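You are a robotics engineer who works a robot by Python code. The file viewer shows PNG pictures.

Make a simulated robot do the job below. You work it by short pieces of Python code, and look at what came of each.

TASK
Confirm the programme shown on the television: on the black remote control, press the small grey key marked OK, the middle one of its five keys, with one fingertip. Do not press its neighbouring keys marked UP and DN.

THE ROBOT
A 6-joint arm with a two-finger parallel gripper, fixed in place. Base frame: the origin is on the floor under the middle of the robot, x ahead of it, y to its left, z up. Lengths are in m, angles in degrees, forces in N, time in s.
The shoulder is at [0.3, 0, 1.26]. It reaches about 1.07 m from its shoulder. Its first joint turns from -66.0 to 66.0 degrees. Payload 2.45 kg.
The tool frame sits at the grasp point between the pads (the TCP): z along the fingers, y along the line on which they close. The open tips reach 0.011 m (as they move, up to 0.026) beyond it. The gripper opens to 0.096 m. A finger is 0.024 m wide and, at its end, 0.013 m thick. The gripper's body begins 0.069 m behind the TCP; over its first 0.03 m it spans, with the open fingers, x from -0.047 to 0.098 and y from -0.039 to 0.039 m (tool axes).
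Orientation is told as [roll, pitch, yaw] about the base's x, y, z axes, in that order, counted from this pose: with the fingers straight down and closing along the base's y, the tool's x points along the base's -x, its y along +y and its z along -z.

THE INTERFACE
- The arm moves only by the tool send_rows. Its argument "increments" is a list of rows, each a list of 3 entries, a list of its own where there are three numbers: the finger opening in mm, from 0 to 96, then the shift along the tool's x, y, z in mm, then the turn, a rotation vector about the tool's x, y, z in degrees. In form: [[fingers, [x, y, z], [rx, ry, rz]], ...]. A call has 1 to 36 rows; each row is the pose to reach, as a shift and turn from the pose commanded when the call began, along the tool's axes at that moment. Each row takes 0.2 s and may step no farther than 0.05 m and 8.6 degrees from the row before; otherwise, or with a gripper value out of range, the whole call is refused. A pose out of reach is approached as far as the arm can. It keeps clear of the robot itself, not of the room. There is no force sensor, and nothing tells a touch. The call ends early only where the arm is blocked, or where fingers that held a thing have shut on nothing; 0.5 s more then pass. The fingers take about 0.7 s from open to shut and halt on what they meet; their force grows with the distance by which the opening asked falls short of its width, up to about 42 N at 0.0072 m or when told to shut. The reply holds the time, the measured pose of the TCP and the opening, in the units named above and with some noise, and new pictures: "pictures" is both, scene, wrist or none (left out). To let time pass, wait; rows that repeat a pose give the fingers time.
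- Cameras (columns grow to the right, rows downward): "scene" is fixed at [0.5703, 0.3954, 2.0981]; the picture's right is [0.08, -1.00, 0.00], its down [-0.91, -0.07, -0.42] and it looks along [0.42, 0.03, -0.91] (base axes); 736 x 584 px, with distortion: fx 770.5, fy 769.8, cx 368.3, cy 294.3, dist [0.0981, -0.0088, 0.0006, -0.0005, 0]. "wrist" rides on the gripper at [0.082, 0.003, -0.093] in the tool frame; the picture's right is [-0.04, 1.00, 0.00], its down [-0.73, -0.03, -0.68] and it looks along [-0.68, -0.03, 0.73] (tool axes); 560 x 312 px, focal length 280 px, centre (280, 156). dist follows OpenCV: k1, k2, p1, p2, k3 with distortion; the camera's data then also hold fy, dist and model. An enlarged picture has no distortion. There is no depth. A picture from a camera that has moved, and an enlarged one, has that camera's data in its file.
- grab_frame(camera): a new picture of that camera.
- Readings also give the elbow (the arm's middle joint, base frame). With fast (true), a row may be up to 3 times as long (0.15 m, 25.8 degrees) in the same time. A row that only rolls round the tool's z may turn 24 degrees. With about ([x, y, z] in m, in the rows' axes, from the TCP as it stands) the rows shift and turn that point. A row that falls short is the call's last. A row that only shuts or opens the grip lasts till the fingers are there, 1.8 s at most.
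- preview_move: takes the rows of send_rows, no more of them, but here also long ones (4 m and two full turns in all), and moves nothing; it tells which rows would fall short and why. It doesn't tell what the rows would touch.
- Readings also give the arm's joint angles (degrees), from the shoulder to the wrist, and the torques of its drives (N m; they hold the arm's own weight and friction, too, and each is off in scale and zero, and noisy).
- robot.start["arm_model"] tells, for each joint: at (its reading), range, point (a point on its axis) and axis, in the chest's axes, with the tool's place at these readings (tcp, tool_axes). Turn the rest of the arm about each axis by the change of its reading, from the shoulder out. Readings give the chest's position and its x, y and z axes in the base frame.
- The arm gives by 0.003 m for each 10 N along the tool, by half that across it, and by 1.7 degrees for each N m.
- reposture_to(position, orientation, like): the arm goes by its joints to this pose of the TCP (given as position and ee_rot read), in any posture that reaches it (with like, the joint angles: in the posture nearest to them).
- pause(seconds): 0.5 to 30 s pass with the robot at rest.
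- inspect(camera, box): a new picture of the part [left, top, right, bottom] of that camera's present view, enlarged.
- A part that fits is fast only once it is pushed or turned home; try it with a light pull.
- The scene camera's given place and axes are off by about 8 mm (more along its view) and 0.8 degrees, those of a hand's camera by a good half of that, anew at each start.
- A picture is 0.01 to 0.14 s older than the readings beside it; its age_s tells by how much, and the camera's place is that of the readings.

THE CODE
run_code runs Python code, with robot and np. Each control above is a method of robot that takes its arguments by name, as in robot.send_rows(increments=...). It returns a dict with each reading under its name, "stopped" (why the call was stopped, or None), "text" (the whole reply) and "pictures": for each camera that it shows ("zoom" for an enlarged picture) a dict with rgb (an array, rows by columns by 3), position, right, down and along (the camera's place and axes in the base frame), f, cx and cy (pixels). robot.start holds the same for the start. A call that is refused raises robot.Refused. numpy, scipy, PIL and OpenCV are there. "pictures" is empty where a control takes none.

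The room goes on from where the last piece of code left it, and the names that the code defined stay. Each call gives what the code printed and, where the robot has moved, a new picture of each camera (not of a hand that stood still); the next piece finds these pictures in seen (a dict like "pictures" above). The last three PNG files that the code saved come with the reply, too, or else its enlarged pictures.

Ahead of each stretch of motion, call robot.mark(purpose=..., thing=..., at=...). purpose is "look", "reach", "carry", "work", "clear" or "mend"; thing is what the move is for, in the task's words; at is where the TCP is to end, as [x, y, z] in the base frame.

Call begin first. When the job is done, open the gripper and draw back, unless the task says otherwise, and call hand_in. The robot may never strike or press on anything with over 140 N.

Request:
begin()

```text
The code runs in /workdir/runs/start0.
time: 0.0
position: [1.0209, 0.0595, 0.8831]
ee_rot: [0.0, 0.0, 0.0]
grip_width: 0.0959
joint angles: [-4.7, 45.6, 0.0, 69.5, 0.0, -115.0, 4.6]
joint torques: [-0.64, 32.24, 1.48, 9.28, 0.17, -0.08, 0.02]
elbow: [0.6434, 0.026, 0.9795]
chest position: [0.3032, -0.0002, 1.2589]
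chest axes: [[1.0, 0.0, -0.0021], [0.0, 1.0, -0.0002], [0.0021, 0.0002, 1.0]]
at 0 s; pictures: scene, wrist
```

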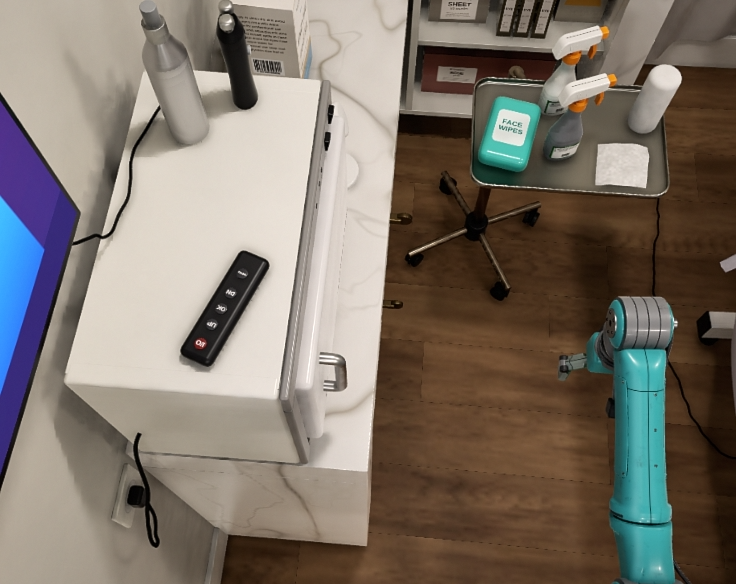

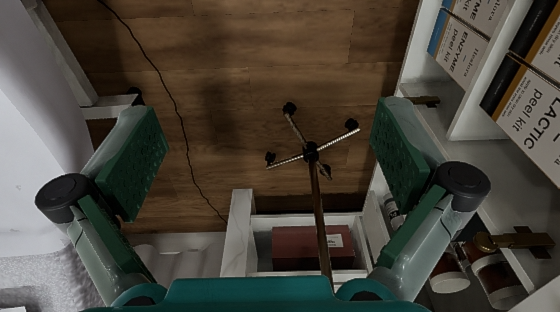

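```python
import json
print({k:v for k,v in robot.start.items() if k not in ('pictures',)})
for k,p in robot.start['pictures'].items():
    print(k,{a:b for a,b in p.items() if a!='rgb'})
z=robot.inspect(camera='scene',box=[160,240,290,375])
print({a:b for a,b in z['pictures']['zoom'].items() if a!='rgb'}, z['pictures']['zoom']['rgb'].shape)
z2=robot.inspect(camera='scene',box=[530,280,700,420])
```

```text
{'stopped': None, 'text': 'time: 0.0\nposition: [1.0209, 0.0595, 0.8831]\nee_rot: [0.0, 0.0, 0.0]\ngrip_width: 0.0959\njoint angles: [-4.7, 45.6, 0.0, 69.5, 0.0, -115.0, 4.6]\njoint torques: [-0.64, 32.24, 1.48, 9.28, 0.17, -0.08, 0.02]\nelbow: [0.6434, 0.026, 0.9795]\nchest position: [0.3032, -0.0002, 1.2589]\nchest axes: [[1.0, 0.0, -0.0021], [0.0, 1.0, -0.0002], [0.0021, 0.0002, 1.0]]', 'time': 0.0, 'position': [1.0209, 0.0595, 0.8831], 'ee_rot': [0.0, 0.0, 0.0], 'grip_width': 0.0959, 'joint angles': [-4.7, 45.6, 0.0, 69.5, 0.0, -115.0, 4.6], 'joint torques': [-0.64, 32.24, 1.48, 9.28, 0.17, -0.08, 0.02], 'elbow': [0.6434, 0.026, 0.9795], 'chest position': [0.3032, -0.0002, 1.2589], 'chest axes': [[1.0, 0.0, -0.0021], [0.0, 1.0, -0.0002], [0.0021, 0.0002, 1.0]], 'arm_model': {'at': [-4.65, 45.57, 0.0, 69.47, -0.01, -114.99, 4.65], 'range': [[-64.0, 64.0], [-84.0, 124.0], [0.0, 0.0], [2.0, 147.0], [-164.0, 164.0], [-115.0, 115.0], [-172.0, 172.0]], 'point': [[-0.0028, -0.0003, 0.101], [-0.0026, -0.0003, 0.001], [0.0927, 0.0075, -0.0923], [0.3435, 0.0279, -0.2806], [0.4749, 0.0386, -0.264], [0.7171, 0.0583, -0.1499], [0.7173, 0.0583, -0.2199]], 'axis': [[0.0021, 0.0002, -1.0], [0.0811, -0.9967, -0.0001], [0.0, 0.0, 0.0], [0.0811, -0.9967, -0.0001], [0.9021, 0.0734, 0.4253], [0.0811, -0.9967, 0.0001], [0.0031, 0.0001, -1.0]], 'slides': [False, False, False, False, False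, False, False], 'tcp': [0.7178, 0.0583, -0.3715], 'tool_axes': [[-1.0, 0.0, -0.0031], [0.0, 1.0, 0.0001], [0.0031, 0.0001, -1.0]]}}
scene {'position': array([0.5703, 0.3954, 2.0981]), 'right': array([ 0.0772, -0.997 ,  0.    ]), 'down': array([-0.9053, -0.0701, -0.4189]), 'along': array([ 0.4176,  0.0323, -0.908 ]), 'f': 770.5, 'cx': 368.3, 'cy': 294.3, 'fy': 769.8, 'dist': array([ 0.0981, -0.0088,  0.0006, -0.0005,  0.    ]), 'model': 'radial', 'age_s': 0.053}
wrist {'position': array([0.9396, 0.062 , 0.9785]), 'right': array([3.910e-02, 9.992e-01, 8.000e-04]), 'down': array([ 0.7341, -0.0293,  0.6784]), 'along': array([ 0.6778, -0.026 , -0.7347]), 'f': 280.5, 'cx': 280.0, 'cy': 156.0, 'age_s': 0.046}
{'position': array([0.5703, 0.3954, 2.0981]), 'right': array([ 0.0772, -0.997 ,  0.    ]), 'down': array([-0.9053, -0.0701, -0.4189]), 'along': array([ 0.4176,  0.0323, -0.908 ]), 'f': 3327.7, 'cx': 983.0, 'cy': 234.1, 'age_s': 0.053} (582, 736, 3)
at 0 s; pictures: 002_zoom.png, 003_zoom.png
```

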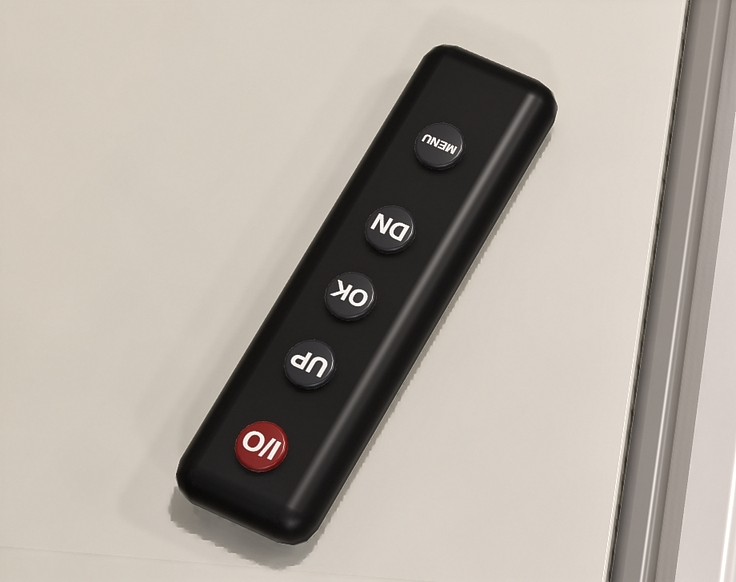

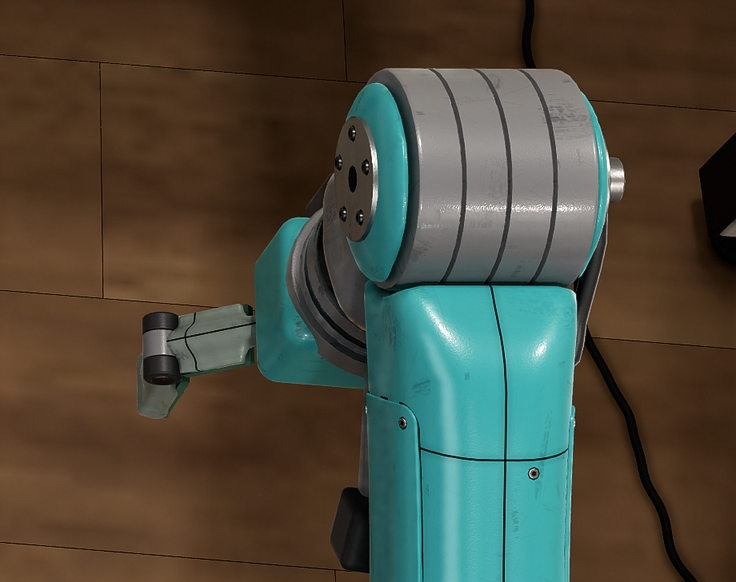

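```python
from PIL import Image
zr=z['pictures']['zoom']
a=robot.inspect(camera='scene',box=[200,350,440,570])['pictures']['zoom']
b=robot.inspect(camera='wrist',box=[340,80,500,230])['pictures']['zoom']
c=robot.inspect(camera='wrist',box=[30,85,190,235])['pictures']['zoom']
for p in (a,b,c): print({k:v for k,v in p.items() if k!='rgb'},p['rgb'].shape)
```

```text
{'position': array([0.5703, 0.3954, 2.0981]), 'right': array([ 0.0772, -0.997 ,  0.    ]), 'down': array([-0.9053, -0.0701, -0.4189]), 'along': array([ 0.4176,  0.0323, -0.908 ]), 'f': 2068.9, 'cx': 496.5, 'cy': -149.0, 'age_s': 0.053} (582, 736, 3)
{'position': array([0.9396, 0.062 , 0.9785]), 'right': array([3.910e-02, 9.992e-01, 8.000e-04]), 'down': array([ 0.7341, -0.0293,  0.6784]), 'along': array([ 0.6778, -0.026 , -0.7347]), 'f': 583.4, 'cx': -11.2, 'cy': 158.1, 'age_s': 0.046} (312, 560, 3)
{'position': array([0.9396, 0.062 , 0.9785]), 'right': array([3.910e-02, 9.992e-01, 8.000e-04]), 'down': array([ 0.7341, -0.0293,  0.6784]), 'along': array([ 0.6778, -0.026 , -0.7347]), 'f': 583.4, 'cx': 582.4, 'cy': 147.7, 'age_s': 0.046} (312, 560, 3)
at 0 s; pictures: 004_zoom.png, 005_zoom.png, 006_zoom.png
```

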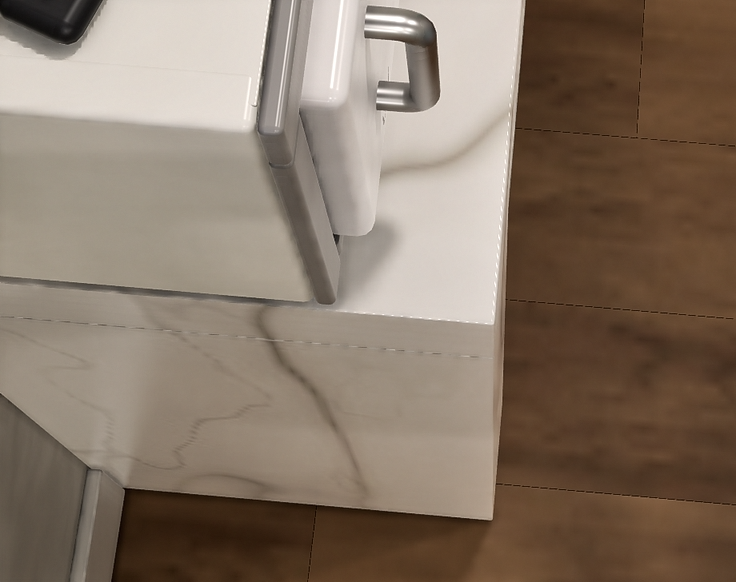

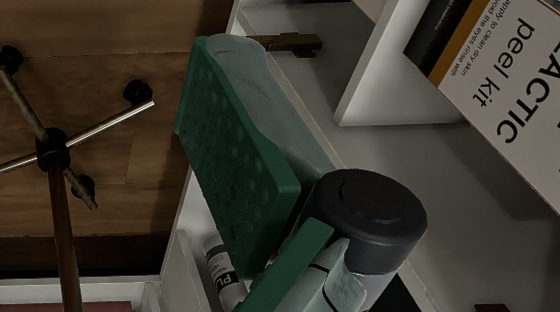

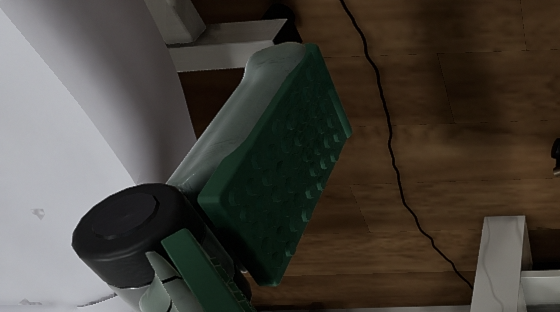

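```python
import cv2
from scipy.spatial.transform import Rotation as Rot
np.set_printoptions(precision=4,suppress=True)
def ray(p,u,v):
    if 'dist' in p:
        K=np.array([[p['f'],0,p['cx']],[0,p.get('fy',p['f']),p['cy']],[0,0,1]])
        x,y=cv2.undistortPoints(np.array([[[u,v]]],float),K,np.array(p['dist']))[0,0]
    else:
        x,y=(u-p['cx'])/p['f'],(v-p['cy'])/p['f']
    d=np.array(p['along'])+x*np.array(p['right'])+y*np.array(p['down'])
    return np.array(p['position']),d/np.linalg.norm(d)
def hit(p,u,v,ax,val):
    o,d=ray(p,u,v); return o+d*(val-o[ax])/d[ax]
def proj(p,X):
    d=np.array(X)-p['position']; zz=d@p['along']
    return np.array([p['cx']+p['f']*(d@p['right'])/zz,p['cy']+p['f']*(d@p['down'])/zz])
f0=hit(a,492,519,2,0); f1=hit(a,125,488,2,0); print('floor',f0,f1)
ct=hit(a,494,324,0,f0[0]); print('counter top',ct)
cb=hit(a,316,302,2,ct[2]+0.005); print('cab bottom',cb)
ctp=hit(a,252,130,0,cb[0]); print('cab top by x',ctp, 'by y',hit(a,252,130,1,cb[1]))
keys_px={'IO':(261,445),'UP':(309,363),'OK':(350,295),'DN':(389,228),'MENU':(439,145)}
for zz in (1.22,1.25,1.28):
    print(zz,{k:hit(zr,*v,2,zz) for k,v in keys_px.items()})
R0=np.diag([-1.,1,-1])
def Rof(rpy): return Rot.from_euler('xyz',rpy,degrees=True).as_matrix()@R0
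P0=np.array(robot.start['position'])
for nm,p,pts,s in (('+y',b,[(196,38),(174,133),(279,190),(243,282)],1),('-y',c,[(316,44),(352,135),(222,208),(274,286)],-1)):
    for q in pts:
        print(nm,q,R0.T@(hit(p,*q,1,P0[1]+s*0.048)-P0))
b2=robot.inspect(camera='wrist',box=[355,85,445,150])['pictures']['zoom']
c2=robot.inspect(camera='wrist',box=[100,95,190,160])['pictures']['zoom']
d2=robot.inspect(camera='scene',box=[545,340,605,390])['pictures']['zoom']
def br(im,g=0.6): return (255*(im/255.)**g).astype(np.uint8)
Image.fromarray(np.vstack([br(b2['rgb']),br(c2['rgb'])])).resize((1120,1248)).save('tips.png')
Image.fromarray(br(d2['rgb'])).save('tipscene.png')
```

```text
floor [0.822  0.4192 0.    ] [0.8232 0.7793 0.    ]
counter top [0.822  0.4163 0.8983]
cab bottom [0.8256 0.5197 0.9033]
cab top by x [0.8256 0.5208 1.2384] by y [0.8235 0.5197 1.2455]
1.22 {'IO': array([0.893 , 0.6248, 1.22  ]), 'UP': array([0.9189, 0.6154, 1.22  ]), 'OK': array([0.9408, 0.607 , 1.22  ]), 'DN': array([0.9628, 0.599 , 1.22  ]), 'MENU': array([0.9906, 0.5885, 1.22  ])}
1.25 {'IO': array([0.882, 0.617, 1.25 ]), 'UP': array([0.907 , 0.6078, 1.25  ]), 'OK': array([0.9281, 0.5998, 1.25  ]), 'DN': array([0.9494, 0.5921, 1.25  ]), 'MENU': array([0.9762, 0.5819, 1.25  ])}
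1.28 {'IO': array([0.871 , 0.6091, 1.28  ]), 'UP': array([0.8951, 0.6003, 1.28  ]), 'OK': array([0.9155, 0.5926, 1.28  ]), 'DN': array([0.9359, 0.5851, 1.28  ]), 'MENU': array([0.9619, 0.5753, 1.28  ])}
+y (196, 38) [0.0079 0.048  0.0234]
+y (174, 133) [-0.0212  0.048   0.0234]
+y (279, 190) [ 0.0098  0.048  -0.0278]
+y (243, 282) [-0.0147  0.048  -0.0288]
-y (316, 44) [ 0.0253 -0.048  -0.0048]
-y (352, 135) [ 0.0036 -0.048  -0.0052]
-y (222, 208) [ 0.0243 -0.048  -0.0434]
-y (274, 286) [ 0.0065 -0.048  -0.0437]
at 0 s; pictures: tips.png, tipscene.png
```

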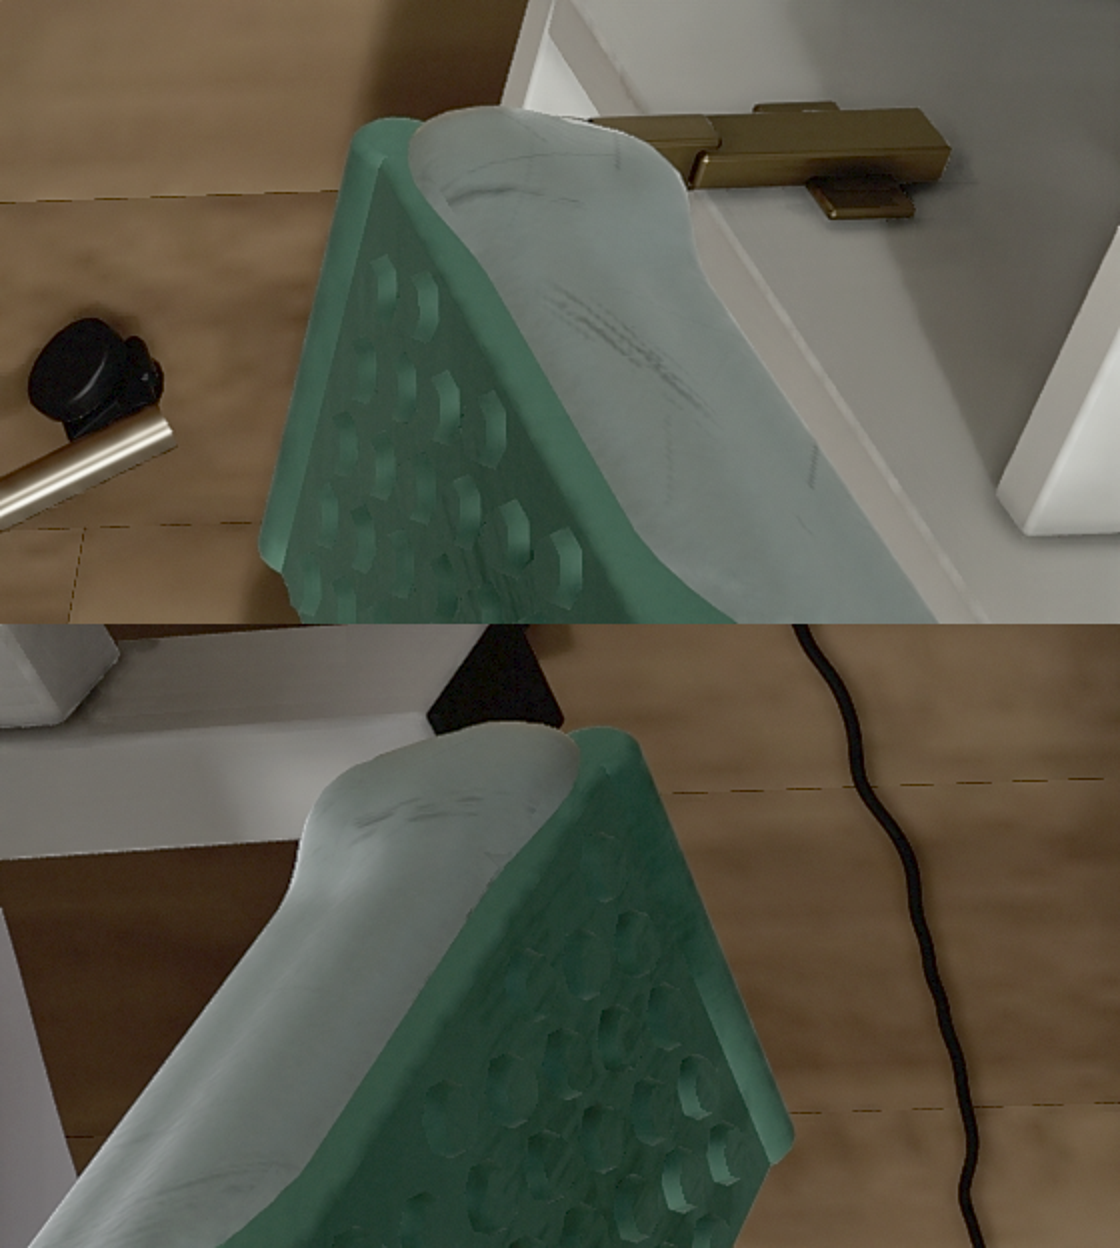

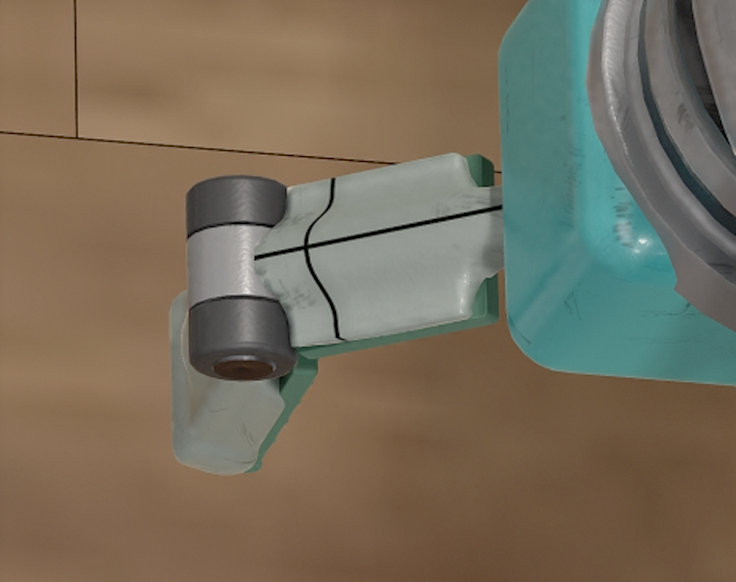

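```python
tv=robot.inspect(camera='scene',box=[0,60,330,540])
print(tv.keys())
am=robot.start['arm_model']; CP=np.array(robot.start['chest position']); CA=np.array(robot.start['chest axes']).T
def fk(q):
    T=np.eye(4); pts=[]
    for i in range(7):
        ax=np.array(am['axis'][i]); p=np.array(am['point'][i])
        pts.append(CP+CA@(T[:3,:3]@p+T[:3,3]))
        if np.linalg.norm(ax)<.5: continue
        R=Rot.from_rotvec(ax/np.linalg.norm(ax)*np.radians(q[i]-am['at'][i])).as_matrix()
        M=np.eye(4); M[:3,:3]=R; M[:3,3]=p-R@p; T=T@M
    return CP+CA@(T[:3,:3]@np.array(am['tcp'])+T[:3,3]), CA@T[:3,:3]@np.array(am['tool_axes']).T, np.array(pts)
from scipy.optimize import least_squares
rng=np.array(am['range']); idx=[0,1,3,4,5,6]
def ik(P,R,q0):
    def full(x): q=np.zeros(7); q[idx]=x; return q
    def res(x):
        p,r,_=fk(full(x)); return np.r_[(p-P)*1000,Rot.from_matrix(r@R.T).as_rotvec()*200]
    s=least_squares(res,np.clip(np.array(q0)[idx],rng[idx,0]+.01,rng[idx,1]-.01),bounds=(rng[idx,0],rng[idx,1]))
    return full(s.x),np.linalg.norm(s.fun)
K0=hit(zr,*keys_px['OK'],2,1.263); print(K0)
tipT=np.array([0.009,-0.0545,0.011])
for tilt in (5,8,10,12,14,16,20):
    R=Rof([0,-tilt,69.6]); P=K0-R@tipT
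    for h in (0,0.03,0.06):
        q,e=ik(P+[0,0,h],R,[-45,0,0,30,0,-100,0]); print(tilt,h,R[:,2].round(2),P.round(3),q.round(1),round(e,1))
```

```text
dict_keys(['stopped', 'text', '1.22 times; it has an f, cx and cy of its own', 'pictures'])
[0.9227 0.5967 1.263 ]
5 0 [ 0.03  0.08 -1.  ] [0.874 0.623 1.275] [ -46.9  100.7    0.    11.2    2.  -104.7  -22. ] 12.4
5 0.03 [ 0.03  0.08 -1.  ] [0.874 0.623 1.275] [ -46.9  102.7    0.    11.2    2.  -105.4  -22. ] 18.3
5 0.06 [ 0.03  0.08 -1.  ] [0.874 0.623 1.275] [ -46.9  104.6    0.    11.2    2.  -106.   -21.9] 24.9
8 0 [ 0.05  0.13 -0.99] [0.874 0.623 1.275] [ -46.5  100.8    0.    11.2    3.2 -103.6  -22. ] 4.9
8 0.03 [ 0.05  0.13 -0.99] [0.874 0.623 1.275] [ -46.5  102.8    0.    11.2    3.2 -104.3  -21.9] 10.8
8 0.06 [ 0.05  0.13 -0.99] [0.874 0.623 1.275] [ -46.5  104.7    0.    11.2    3.3 -104.8  -21.8] 17.4
10 0 [ 0.06  0.16 -0.98] [0.874 0.622 1.275] [ -46.3  100.     0.    12.9    4.  -103.7  -22. ] 0.0
10 0.03 [ 0.06  0.16 -0.98] [0.874 0.622 1.275] [ -46.3  102.8    0.    11.2    4.1 -103.5  -21.9] 5.9
10 0.06 [ 0.06  0.16 -0.98] [0.874 0.622 1.275] [ -46.3  104.8    0.    11.2    4.1 -104.1  -21.8] 12.5
12 0 [ 0.07  0.19 -0.98] [0.874 0.622 1.276] [ -46.1   93.7    0.    26.5    5.  -109.1  -21.4] 0.0
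12 0.03 [ 0.07  0.19 -0.98] [0.874 0.622 1.276] [ -46.1  102.8    0.    11.2    4.9 -102.8  -21.9] 0.9
12 0.06 [ 0.07  0.19 -0.98] [0.874 0.622 1.276] [ -46.1  104.8    0.    11.2    4.9 -103.3  -21.8] 7.5
14 0 [ 0.08  0.23 -0.97] [0.874 0.621 1.276] [ -45.9   90.7    0.    32.9    6.  -110.6  -21. ] 0.0
14 0.03 [ 0.08  0.23 -0.97] [0.874 0.621 1.276] [ -45.9   96.4    0.    25.     5.9 -108.5  -21.2] 0.0
14 0.06 [ 0.08  0.23 -0.97] [0.874 0.621 1.276] [ -45.9  104.8    0.    11.2    5.7 -102.6  -21.8] 2.5
16 0 [ 0.1   0.26 -0.96] [0.874 0.621 1.276] [ -45.6   88.5    0.    37.7    6.9 -111.4  -20.6] 0.0
16 0.03 [ 0.1   0.26 -0.96] [0.874 0.621 1.276] [ -45.6   93.2    0.    31.8    6.9 -110.2  -20.7] 0.0
16 0.06 [ 0.1   0.26 -0.96] [0.874 0.621 1.276] [ -45.6   99.8    0.    22.     6.7 -107.   -21.2] 0.0
20 0 [ 0.12  0.32 -0.94] [0.873 0.62  1.276] [ -45.2   84.8    0.    45.5    8.8 -111.7  -19.8] 0.0
20 0.03 [ 0.12  0.32 -0.94] [0.873 0.62  1.276] [ -45.2   88.9    0.    41.1    8.7 -111.4  -19.9] 0.0
20 0.06 [ 0.12  0.32 -0.94] [0.873 0.62  1.276] [ -45.2   93.6    0.    35.4    8.7 -110.4  -20.1] 0.0
at 0 s; pictures: 010_zoom.png
```

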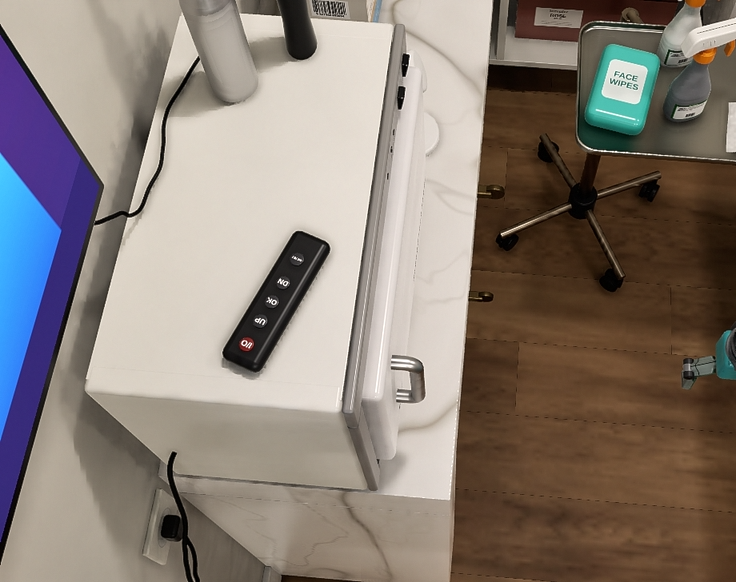

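```python
Rp=Rof([0,-16,69.6]); Pp=K0-Rp@tipT
w0=robot.start['pictures']['wrist']
camT=np.array([0.0755,0.0089,-0.091]); camR=R0.T@np.array([w0['right'],w0['down'],w0['along']]).T
def wproj(P,R,X):
    d=camR.T@(R.T@(X-P)-camT); return np.array([280+280.5*d[0]/d[2],156+280.5*d[1]/d[2]])
KW={k:hit(zr,*v,2,1.263) for k,v in keys_px.items()}
qh,_=ik(Pp+[0,0,0.07],Rp,[-45,90,0,30,0,-100,0]); print(qh)
for dq1,dq7 in ((0,0),(3,0),(5,0),(7,0)):
    q=qh.copy(); q[0]+=dq1; q[6]+=dq7
    P,R,_=fk(q); print(dq1,P,{k:wproj(P,R,X).round() for k,X in KW.items()})
for h in (0.04,0.025,0.01,0): print(h,{k:wproj(Pp+[0,0,h],Rp,X).round() for k,X in KW.items()})
RS=Rof([0,-18,66]); PS=np.array([0.915,0.565,1.35])
qs,e=ik(PS,RS,qh); print(qs,e,{k:wproj(PS,RS,X).round() for k,X in KW.items()})
q0=np.array(am['at'])
def ss(t): t=np.clip(t,0,1); return t*t*(3-2*t)
def rows_from(poses,Pc,Rc,g=96):
    return [[g,(Rc.T@(P-Pc)*1000).round(2).tolist(),np.degrees(Rot.from_matrix(Rc.T@R).as_rotvec()).round(3).tolist()] for P,R in poses]
def boxd(X,lo,hi): return np.linalg.norm(np.maximum(0,np.maximum(np.array(lo)-X,X-np.array(hi))))
toolpts=np.array([[x,y,zz] for x in (-.012,.012) for y in (-.062,.062) for zz in (.011,)]+[[0,.075,-.035],[0,-.075,-.035]]+[[x,y,zz] for x in (-.047,.11) for y in (-.04,.04) for zz in (-.069,-.12)])
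N=27; poses=[]; off=P0-fk(q0)[0]; prev=P0
for i in range(1,N+1):
    t=i/N; q=q0+(qs-q0)*ss(t/0.85); q[0]=q0[0]+(qs[0]-q0[0])*ss((t-0.25)/0.75); q[6]=q0[6]+(qs[6]-q0[6])*ss(t)
    q[5]+=1.5*np.sin(np.pi*t)
    P,R,pts=fk(q); P=P+off*(1-ss(t*2)); poses.append((P,R))
    W=P+toolpts@R.T
    print(i,P.round(3),round(np.linalg.norm(P-prev),3),q.round(0),'clear',round(min(min(boxd(X,[.82,.43,0],[1.35,.8,1.27]),boxd(X,[.82,.36,0],[2,.8,.9])) for X in W),3)); prev=P
rows=rows_from(poses,P0,R0)
print(robot.preview_move(increments=rows)['text'])
```

```text
[ -45.6422  104.2619    0.       13.8304    6.6052 -103.3292  -21.596 ]
0 [0.8735 0.6209 1.3461] {'IO': array([256.,  13.]), 'UP': array([210.,  16.]), 'OK': array([171.,  17.]), 'DN': array([132.,  19.]), 'MENU': array([83., 21.])}
3 [0.9053 0.5901 1.3461] {'IO': array([327.,  36.]), 'UP': array([284.,  40.]), 'OK': array([248.,  43.]), 'DN': array([213.,  46.]), 'MENU': array([168.,  49.])}
5 [0.9255 0.5686 1.3461] {'IO': array([370.,  47.]), 'UP': array([328.,  52.]), 'OK': array([293.,  56.]), 'DN': array([259.,  60.]), 'MENU': array([217.,  64.])}
7 [0.945  0.5465 1.3461] {'IO': array([410.,  57.]), 'UP': array([369.,  62.]), 'OK': array([335.,  66.]), 'DN': array([302.,  71.]), 'MENU': array([262.,  76.])}
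0.04 {'IO': array([254.,  49.]), 'UP': array([203.,  51.]), 'OK': array([159.,  52.]), 'DN': array([116.,  54.]), 'MENU': array([62., 56.])}
0.025 {'IO': array([253.,  69.]), 'UP': array([199.,  71.]), 'OK': array([153.,  73.]), 'DN': array([107.,  75.]), 'MENU': array([50., 77.])}
0.01 {'IO': array([252.,  92.]), 'UP': array([194.,  95.]), 'OK': array([145.,  96.]), 'DN': array([97., 98.]), 'MENU': array([ 36., 100.])}
0 {'IO': array([251., 110.]), 'UP': array([191., 112.]), 'OK': array([140., 113.]), 'DN': array([ 90., 115.]), 'MENU': array([ 26., 117.])}
[ -40.6105   95.8479    0.       32.8221    8.2232 -112.1104  -21.1767] 4.264659534654694e-13 {'IO': array([353.,  51.]), 'UP': array([313.,  54.]), 'OK': array([280.,  57.]), 'DN': array([247.,  60.]), 'MENU': array([207.,  64.])}
1 [1.023 0.06  0.885] 0.003 [  -5.   46.    0.   69.    0. -115.    5.] clear 0.226
2 [1.028 0.061 0.892] 0.008 [  -5.   47.    0.   69.    0. -115.    4.] clear 0.226
3 [1.035 0.062 0.902] 0.013 [  -5.   48.    0.   68.    0. -114.    4.] clear 0.227
4 [1.045 0.063 0.916] 0.017 [  -5.   50.    0.   67.    1. -114.    3.] clear 0.228
5 [1.055 0.065 0.934] 0.021 [  -5.   52.    0.   65.    1. -114.    2.] clear 0.231
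6 [1.067 0.068 0.954] 0.024 [  -5.   54.    0.   63.    1. -114.    1.] clear 0.234
7 [1.079 0.07  0.978] 0.026 [  -5.   57.    0.   61.    2. -113.    0.] clear 0.237
8 [1.09  0.078 1.004] 0.029 [  -5.   60.    0.   59.    2. -113.   -1.] clear 0.239
9 [1.1   0.092 1.032] 0.033 [  -6.   63.    0.   57.    3. -113.   -2.] clear 0.239
10 [1.108 0.113 1.061] 0.037 [  -7.   66.    0.   55.    3. -112.   -3.] clear 0.24
11 [1.113 0.138 1.092] 0.041 [  -9.   69.    0.   52.    4. -112.   -5.] clear 0.222
12 [1.115 0.169 1.124] 0.044 [ -11.   72.    0.   50.    4. -112.   -6.] clear 0.194
13 [1.114 0.203 1.155] 0.046 [ -13.   76.    0.   48.    5. -112.   -8.] clear 0.163
14 [1.108 0.239 1.186] 0.048 [ -15.   79.    0.   45.    5. -112.   -9.] clear 0.129
15 [1.099 0.277 1.216] 0.049 [ -18.   82.    0.   43.    6. -111.  -10.] clear 0.093
16 [1.086 0.315 1.244] 0.049 [ -20.   85.    0.   41.    6. -111.  -12.] clear 0.056
17 [1.07  0.352 1.27 ] 0.048 [ -23.   87.    0.   39.    7. -111.  -13.] clear 0.021
18 [1.051 0.388 1.293] 0.047 [ -26.   90.    0.   37.    7. -111.  -14.] clear 0.011
19 [1.031 0.422 1.313] 0.044 [ -28.   92.    0.   36.    8. -111.  -16.] clear 0.03
20 [1.01  0.453 1.329] 0.041 [ -31.   94.    0.   34.    8. -111.  -17.] clear 0.046
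21 [0.989 0.481 1.341] 0.037 [ -33.   95.    0.   34.    8. -111.  -18.] clear 0.056
22 [0.969 0.506 1.349] 0.032 [ -35.   96.    0.   33.    8. -111.  -19.] clear 0.064
23 [0.952 0.526 1.351] 0.027 [ -37.   96.    0.   33.    8. -111.  -20.] clear 0.066
24 [0.937 0.543 1.351] 0.022 [ -38.   96.    0.   33.    8. -112.  -20.] clear 0.066
25 [0.926 0.555 1.35 ] 0.017 [ -40.   96.    0.   33.    8. -112.  -21.] clear 0.066
26 [0.918 0.563 1.35 ] 0.011 [ -40.   96.    0.   33.    8. -112.  -21.] clear 0.066
27 [0.915 0.565 1.35 ] 0.004 [ -41.   96.    0.   33.    8. -112.  -21.] clear 0.066
every row is in reach
at 0 s; pictures: scene, wrist
```

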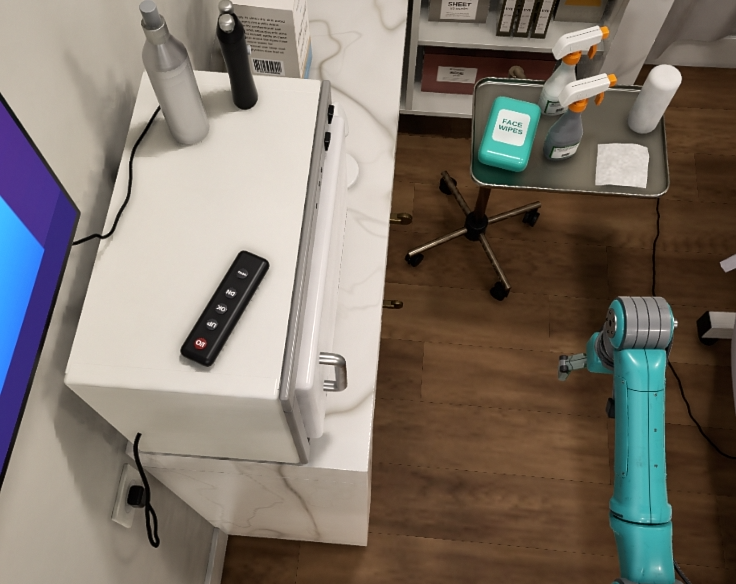

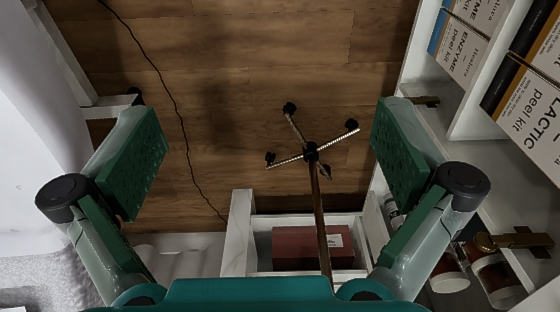

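```python
RS=Rof([0,-18,65]); PS=np.array([0.925,0.552,1.35])
qs,e=ik(PS,RS,qh); print(qs,e,{k:wproj(PS,RS,X).round() for k,X in KW.items()})
N=28; poses=[]; prev=P0; cl=[]; st=[]
for i in range(1,N+1):
    t=i/N; q=q0+(qs-q0)*ss(t/0.70); q[0]=q0[0]+(qs[0]-q0[0])*ss((t-0.27)/0.73); q[6]=q0[6]+(qs[6]-q0[6])*ss(t)
    q[5]+=1.0*np.sin(np.pi*t)
    P,R,pts=fk(q); P=P+off*(1-ss(t*2)); poses.append((P,R))
    W=P+toolpts@R.T
    cl.append(min(min(boxd(X,[.82,.43,0],[1.35,.8,1.27]),boxd(X,[.82,.36,0],[2,.8,.9])) for X in W)); st.append(np.linalg.norm(P-prev)); prev=P
print(min(cl),max(st))
rows=rows_from(poses,P0,R0)
pv=robot.preview_move(increments=rows)['text']; print(pv)
def brief(r): print({k:v for k,v in r.items() if k not in('pictures','text')})
if min(cl)>0.055 and max(st)<0.05 and 'every row' in pv:
    robot.mark(purpose='reach',thing='OK key of the black remote control',at=PS.tolist())
    r1=robot.send_rows(increments=rows,pictures='both'); brief(r1)
    Pc,Rc=poses[-1]
```

```text
[ -39.4745   95.4975    0.       33.6344    8.2929 -112.5826  -21.2182] 7.207877801444955e-13 {'IO': array([374.,  58.]), 'UP': array([335.,  62.]), 'OK': array([302.,  65.]), 'DN': array([270.,  68.]), 'MENU': array([231.,  72.])}
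0.06566388113773888 0.04610190387498577
every row is in reach
{'stopped': None, 'time': 6.8, 'position': [0.9236, 0.5504, 1.3526], 'ee_rot': [0.1, -18.0, 65.0], 'grip_width': 0.0959, 'joint angles': [-39.4, 94.9, 0.0, 35.8, 8.3, -114.0, -21.1], 'joint torques': [-0.65, 39.03, 1.52, 9.46, 0.13, 0.43, 0.03], 'elbow': [0.6423, 0.2807, 1.3397], "joints allow a turn about the tool's z of": [190.0, -150.0], 'chest position': [0.3029, 0.0013, 1.2592], 'chest axes': [[1.0, 0.0, -0.002], [0.0, 1.0, -0.001], [0.002, 0.001, 1.0]]}
at 7 s; pictures: scene, wrist
```

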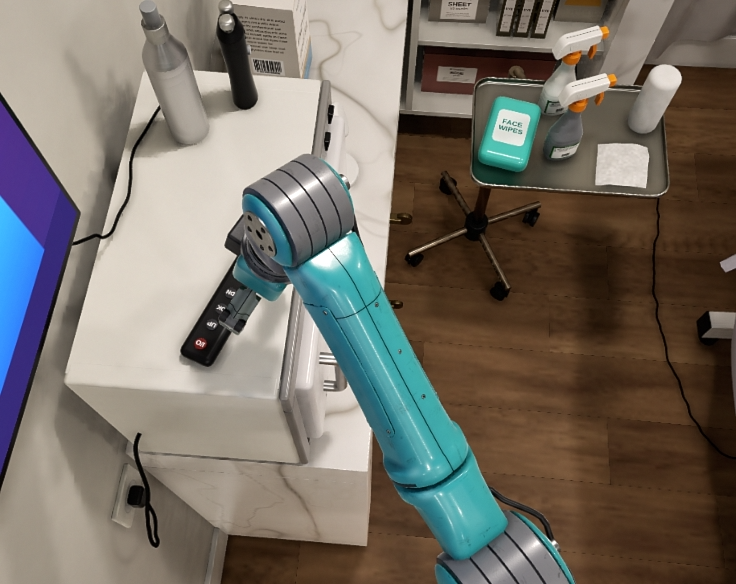

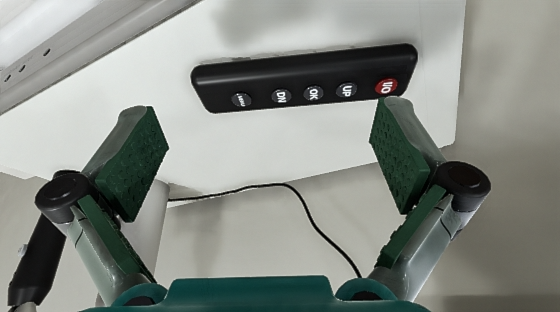

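```python
w1=robot.inspect(camera='wrist',box=[220,45,410,145])['pictures']['zoom']
print({k:v for k,v in w1.items() if k!='rgb'})
s1=robot.inspect(camera='scene',box=[180,230,310,370])['pictures']['zoom']
print({k:v for k,v in s1.items() if k!='rgb'})
for i in range(4):
    g=robot.grab_frame(camera='wrist'); brief(g); p=g['pictures']['wrist']; print(p['position'],p['along'],p['right'])
P1=np.array(r1['position']); R1=Rof(r1['ee_rot'])
print(R1.T@(w1['position']-P1), R1.T@np.array([w1['right'],w1['down'],w1['along']]).T, camR)
Image.fromarray(w1['rgb']).resize((1680,936),Image.BICUBIC).save('w1.png')
Image.fromarray(s1['rgb']).save('s1.png')
```

```text
{'position': array([0.8768, 0.4546, 1.4153]), 'right': array([-0.8895,  0.4569,  0.0117]), 'down': array([0.2323, 0.43  , 0.8725]), 'along': array([ 0.3936,  0.7787, -0.4885]), 'f': 826.7, 'cx': 176.8, 'cy': 335.8, 'age_s': 0.048}
{'position': array([0.5703, 0.3954, 2.0981]), 'right': array([ 0.0772, -0.997 ,  0.    ]), 'down': array([-0.9053, -0.0701, -0.4189]), 'along': array([ 0.4176,  0.0323, -0.908 ]), 'f': 3207.6, 'cx': 878.6, 'cy': 267.4, 'age_s': 0.022}
{'stopped': None, 'taken': ''}
[0.8768 0.4546 1.4153] [ 0.3936  0.7787 -0.4885] [-0.8895  0.4569  0.0117]
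{'stopped': None, 'taken': ''}
[0.8768 0.4546 1.4153] [ 0.3936  0.7787 -0.4885] [-0.8895  0.4569  0.0117]
{'stopped': None, 'taken': ''}
[0.8768 0.4546 1.4153] [ 0.3936  0.7787 -0.4885] [-0.8895  0.4569  0.0117]
{'stopped': None, 'taken': ''}
[0.8768 0.4546 1.4153] [ 0.3936  0.7787 -0.4885] [-0.8895  0.4569  0.0117]
[ 0.082   0.0021 -0.0926] [[-0.0399 -0.7336 -0.6784]
 [ 0.9993 -0.0276 -0.0289]
 [ 0.0024 -0.6791  0.734 ]] [[-0.0391 -0.7341 -0.6778]
 [ 0.9992 -0.0293 -0.026 ]
 [-0.0008 -0.6784  0.7347]]
at 7 s; pictures: w1.png, s1.png
```

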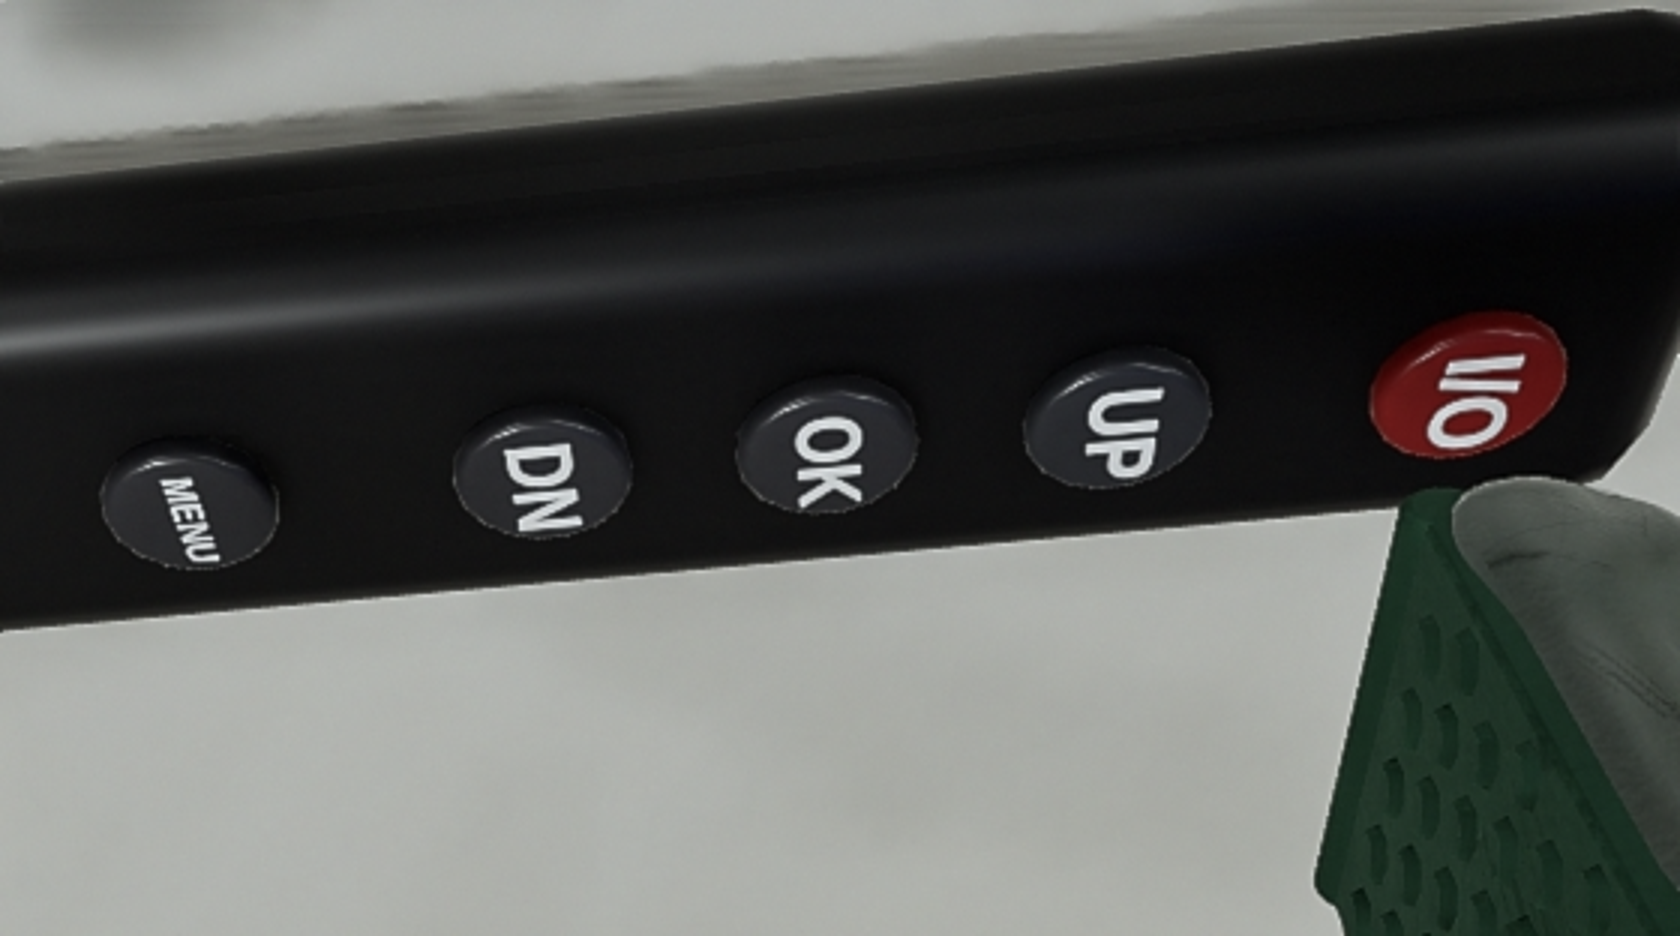

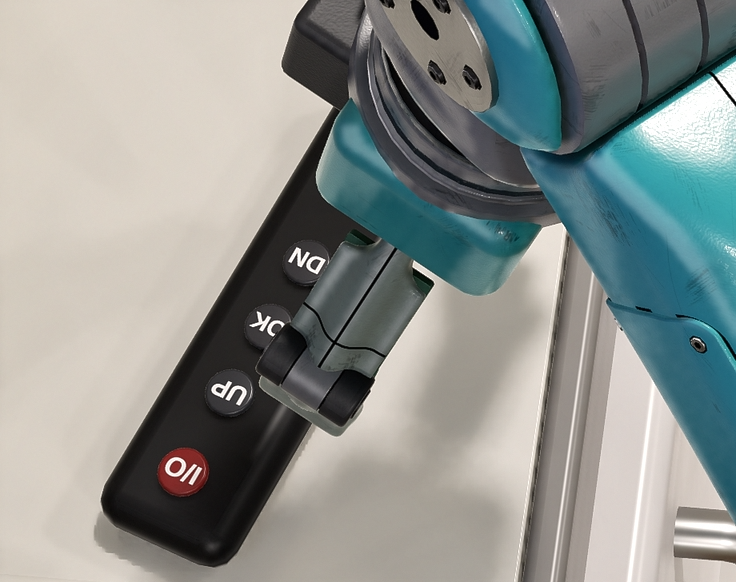

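```python
def tri(rays):
    A=np.zeros((3,3)); bb=np.zeros(3)
    for o,d in rays: M=np.eye(3)-np.outer(d,d); A+=M; bb+=M@o
    X=np.linalg.solve(A,bb); return X,[round(float(np.linalg.norm(np.cross(X-o,d))),4) for o,d in rays]
k1={'IO':(1472,400),'UP':(1122,435),'OK':(828,461),'DN':(543,489),'MENU':(190,520)}
k1={k:np.array(v)/3 for k,v in k1.items()}
nom=np.array([0.082,0.003,-0.093])
for corr in (0,1):
    XX={}
    for k in k1:
        o,d=ray(w1,*k1[k]); o=o+corr*R1@(camT-nom)
        X,e=tri([(o,d),ray(zr,*keys_px[k])]); XX[k]=X; print(corr,k,X,e)
# height from matching the length of the key row
for zz in (1.26,1.27,1.275,1.28,1.285,1.29):
    L=[]
    for k in ('IO','MENU','OK'):
        o,d=ray(w1,*k1[k]); o=o+R1@(camT-nom); L.append(o+d*(zz-o[2])/d[2])
    v=L[1]-L[0]
    print(zz,np.linalg.norm(v).round(4),np.linalg.norm(hit(zr,*keys_px['IO'],2,zz)-hit(zr,*keys_px['MENU'],2,zz)).round(4),L[2],np.degrees(np.arctan2(v[1],v[0])).round(1))
print(proj(s1,P1+R1@np.array([0,0.061,0.011])),proj(s1,P1+R1@np.array([0,0.063,-0.04])))
print(proj(d2,P0+R0@np.array([0.012,0.048,0.011])),proj(d2,P0+R0@np.array([0.012,0.061,0.011])),d2['f'])
```

```text
0 IO [0.8732 0.6096 1.2849] [0.004, 0.004]
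0 UP [0.8969 0.6001 1.2862] [0.0041, 0.0041]
0 OK [0.9168 0.5915 1.2874] [0.0041, 0.0041]
0 DN [0.9362 0.5831 1.2893] [0.0041, 0.0041]
0 MENU [0.96   0.5718 1.2922] [0.0037, 0.0037]
1 IO [0.8704 0.6075 1.2936] [0.0044, 0.0044]
1 UP [0.8928 0.5975 1.2961] [0.0039, 0.0039]
1 OK [0.9114 0.5887 1.2984] [0.0034, 0.0034]
1 DN [0.9295 0.5803 1.3009] [0.0026, 0.0026]
1 MENU [0.952  0.5698 1.3037] [0.0014, 0.0014]
1.26 0.1177 0.0994 [0.9282 0.6323 1.26  ] -20.0
1.27 0.1102 0.0982 [0.9248 0.6214 1.27  ] -20.0
1.275 0.1064 0.0976 [0.923 0.616 1.275] -20.0
1.28 0.1026 0.097 [0.9213 0.6105 1.28  ] -20.0
1.285 0.0988 0.0964 [0.9196 0.6051 1.285 ] -20.0
1.29 0.095 0.0958 [0.9178 0.5997 1.29  ] -20.0
[249.9825 395.647 ] [264.0934 354.5431]
[216.183  427.1279] [124.8096 420.443 ] 9003.9
at 7 s; pictures: none, as the robot has not moved
```

```python
K1=np.array([0.918,0.600,1.289])
Rp=Rof([0,-17,70]); P2t=K1+[0,0,0.025]-Rp@tipT
Pc=P1.copy()
def line(Pa,Ra,Pb,Rb,n,zlag=0.0):
    rv=Rot.from_matrix(Ra.T@Rb).as_rotvec(); out=[]
    for i in range(1,n+1):
        s=ss(i/n); P=Pa+(Pb-Pa)*s; P[2]=Pa[2]+(Pb[2]-Pa[2])*ss((i/n-zlag)/(1-zlag))
        out.append((P,Ra@Rot.from_rotvec(rv*s).as_matrix()))
    return out
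rows=rows_from(line(Pc,Rc,P2t,Rp,7,0.15),Pc,Rc)
pv=robot.preview_move(increments=rows)['text']; print(pv,P2t)
if 'every row' in pv:
    robot.mark(purpose='reach',thing='OK key of the black remote control',at=P2t.tolist())
    r2=robot.send_rows(increments=rows,pictures='both'); brief(r2)
    Pc,Rc=P2t.copy(),Rp
    w2=robot.inspect(camera='wrist',box=[20,15,290,165])['pictures']['zoom']
    print({k:v for k,v in w2.items() if k!='rgb'})
    Image.fromarray(w2['rgb']).resize((1680,936),Image.BICUBIC).save('w2.png')
```

```text
every row is in reach [0.8686 0.6237 1.3272]
{'stopped': None, 'time': 8.7, 'position': [0.8698, 0.6248, 1.3265], 'ee_rot': [-0.2, -16.9, 70.0], 'grip_width': 0.0959, 'joint angles': [-45.9, 95.2, 0.0, 30.8, 7.0, -110.2, -20.6], 'joint torques': [-2.14, 37.35, 1.63, 10.03, 0.33, 0.14, -0.03], 'elbow': [0.6064, 0.3156, 1.3415], "joints allow a turn about the tool's z of": [190.0, -150.0], 'chest position': [0.3029, 0.0014, 1.2592], 'chest axes': [[1.0, 0.0001, -0.002], [-0.0001, 1.0, -0.0011], [0.002, 0.0011, 1.0]]}
{'position': array([0.832 , 0.5265, 1.3932]), 'right': array([-0.9254,  0.379 ,  0.0084]), 'down': array([0.1981, 0.4645, 0.8631]), 'along': array([ 0.3232,  0.8004, -0.505 ]), 'f': 581.7, 'cx': 539.3, 'cy': 292.9, 'age_s': 0.033}
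at 9 s; pictures: scene, wrist, w2.png
```

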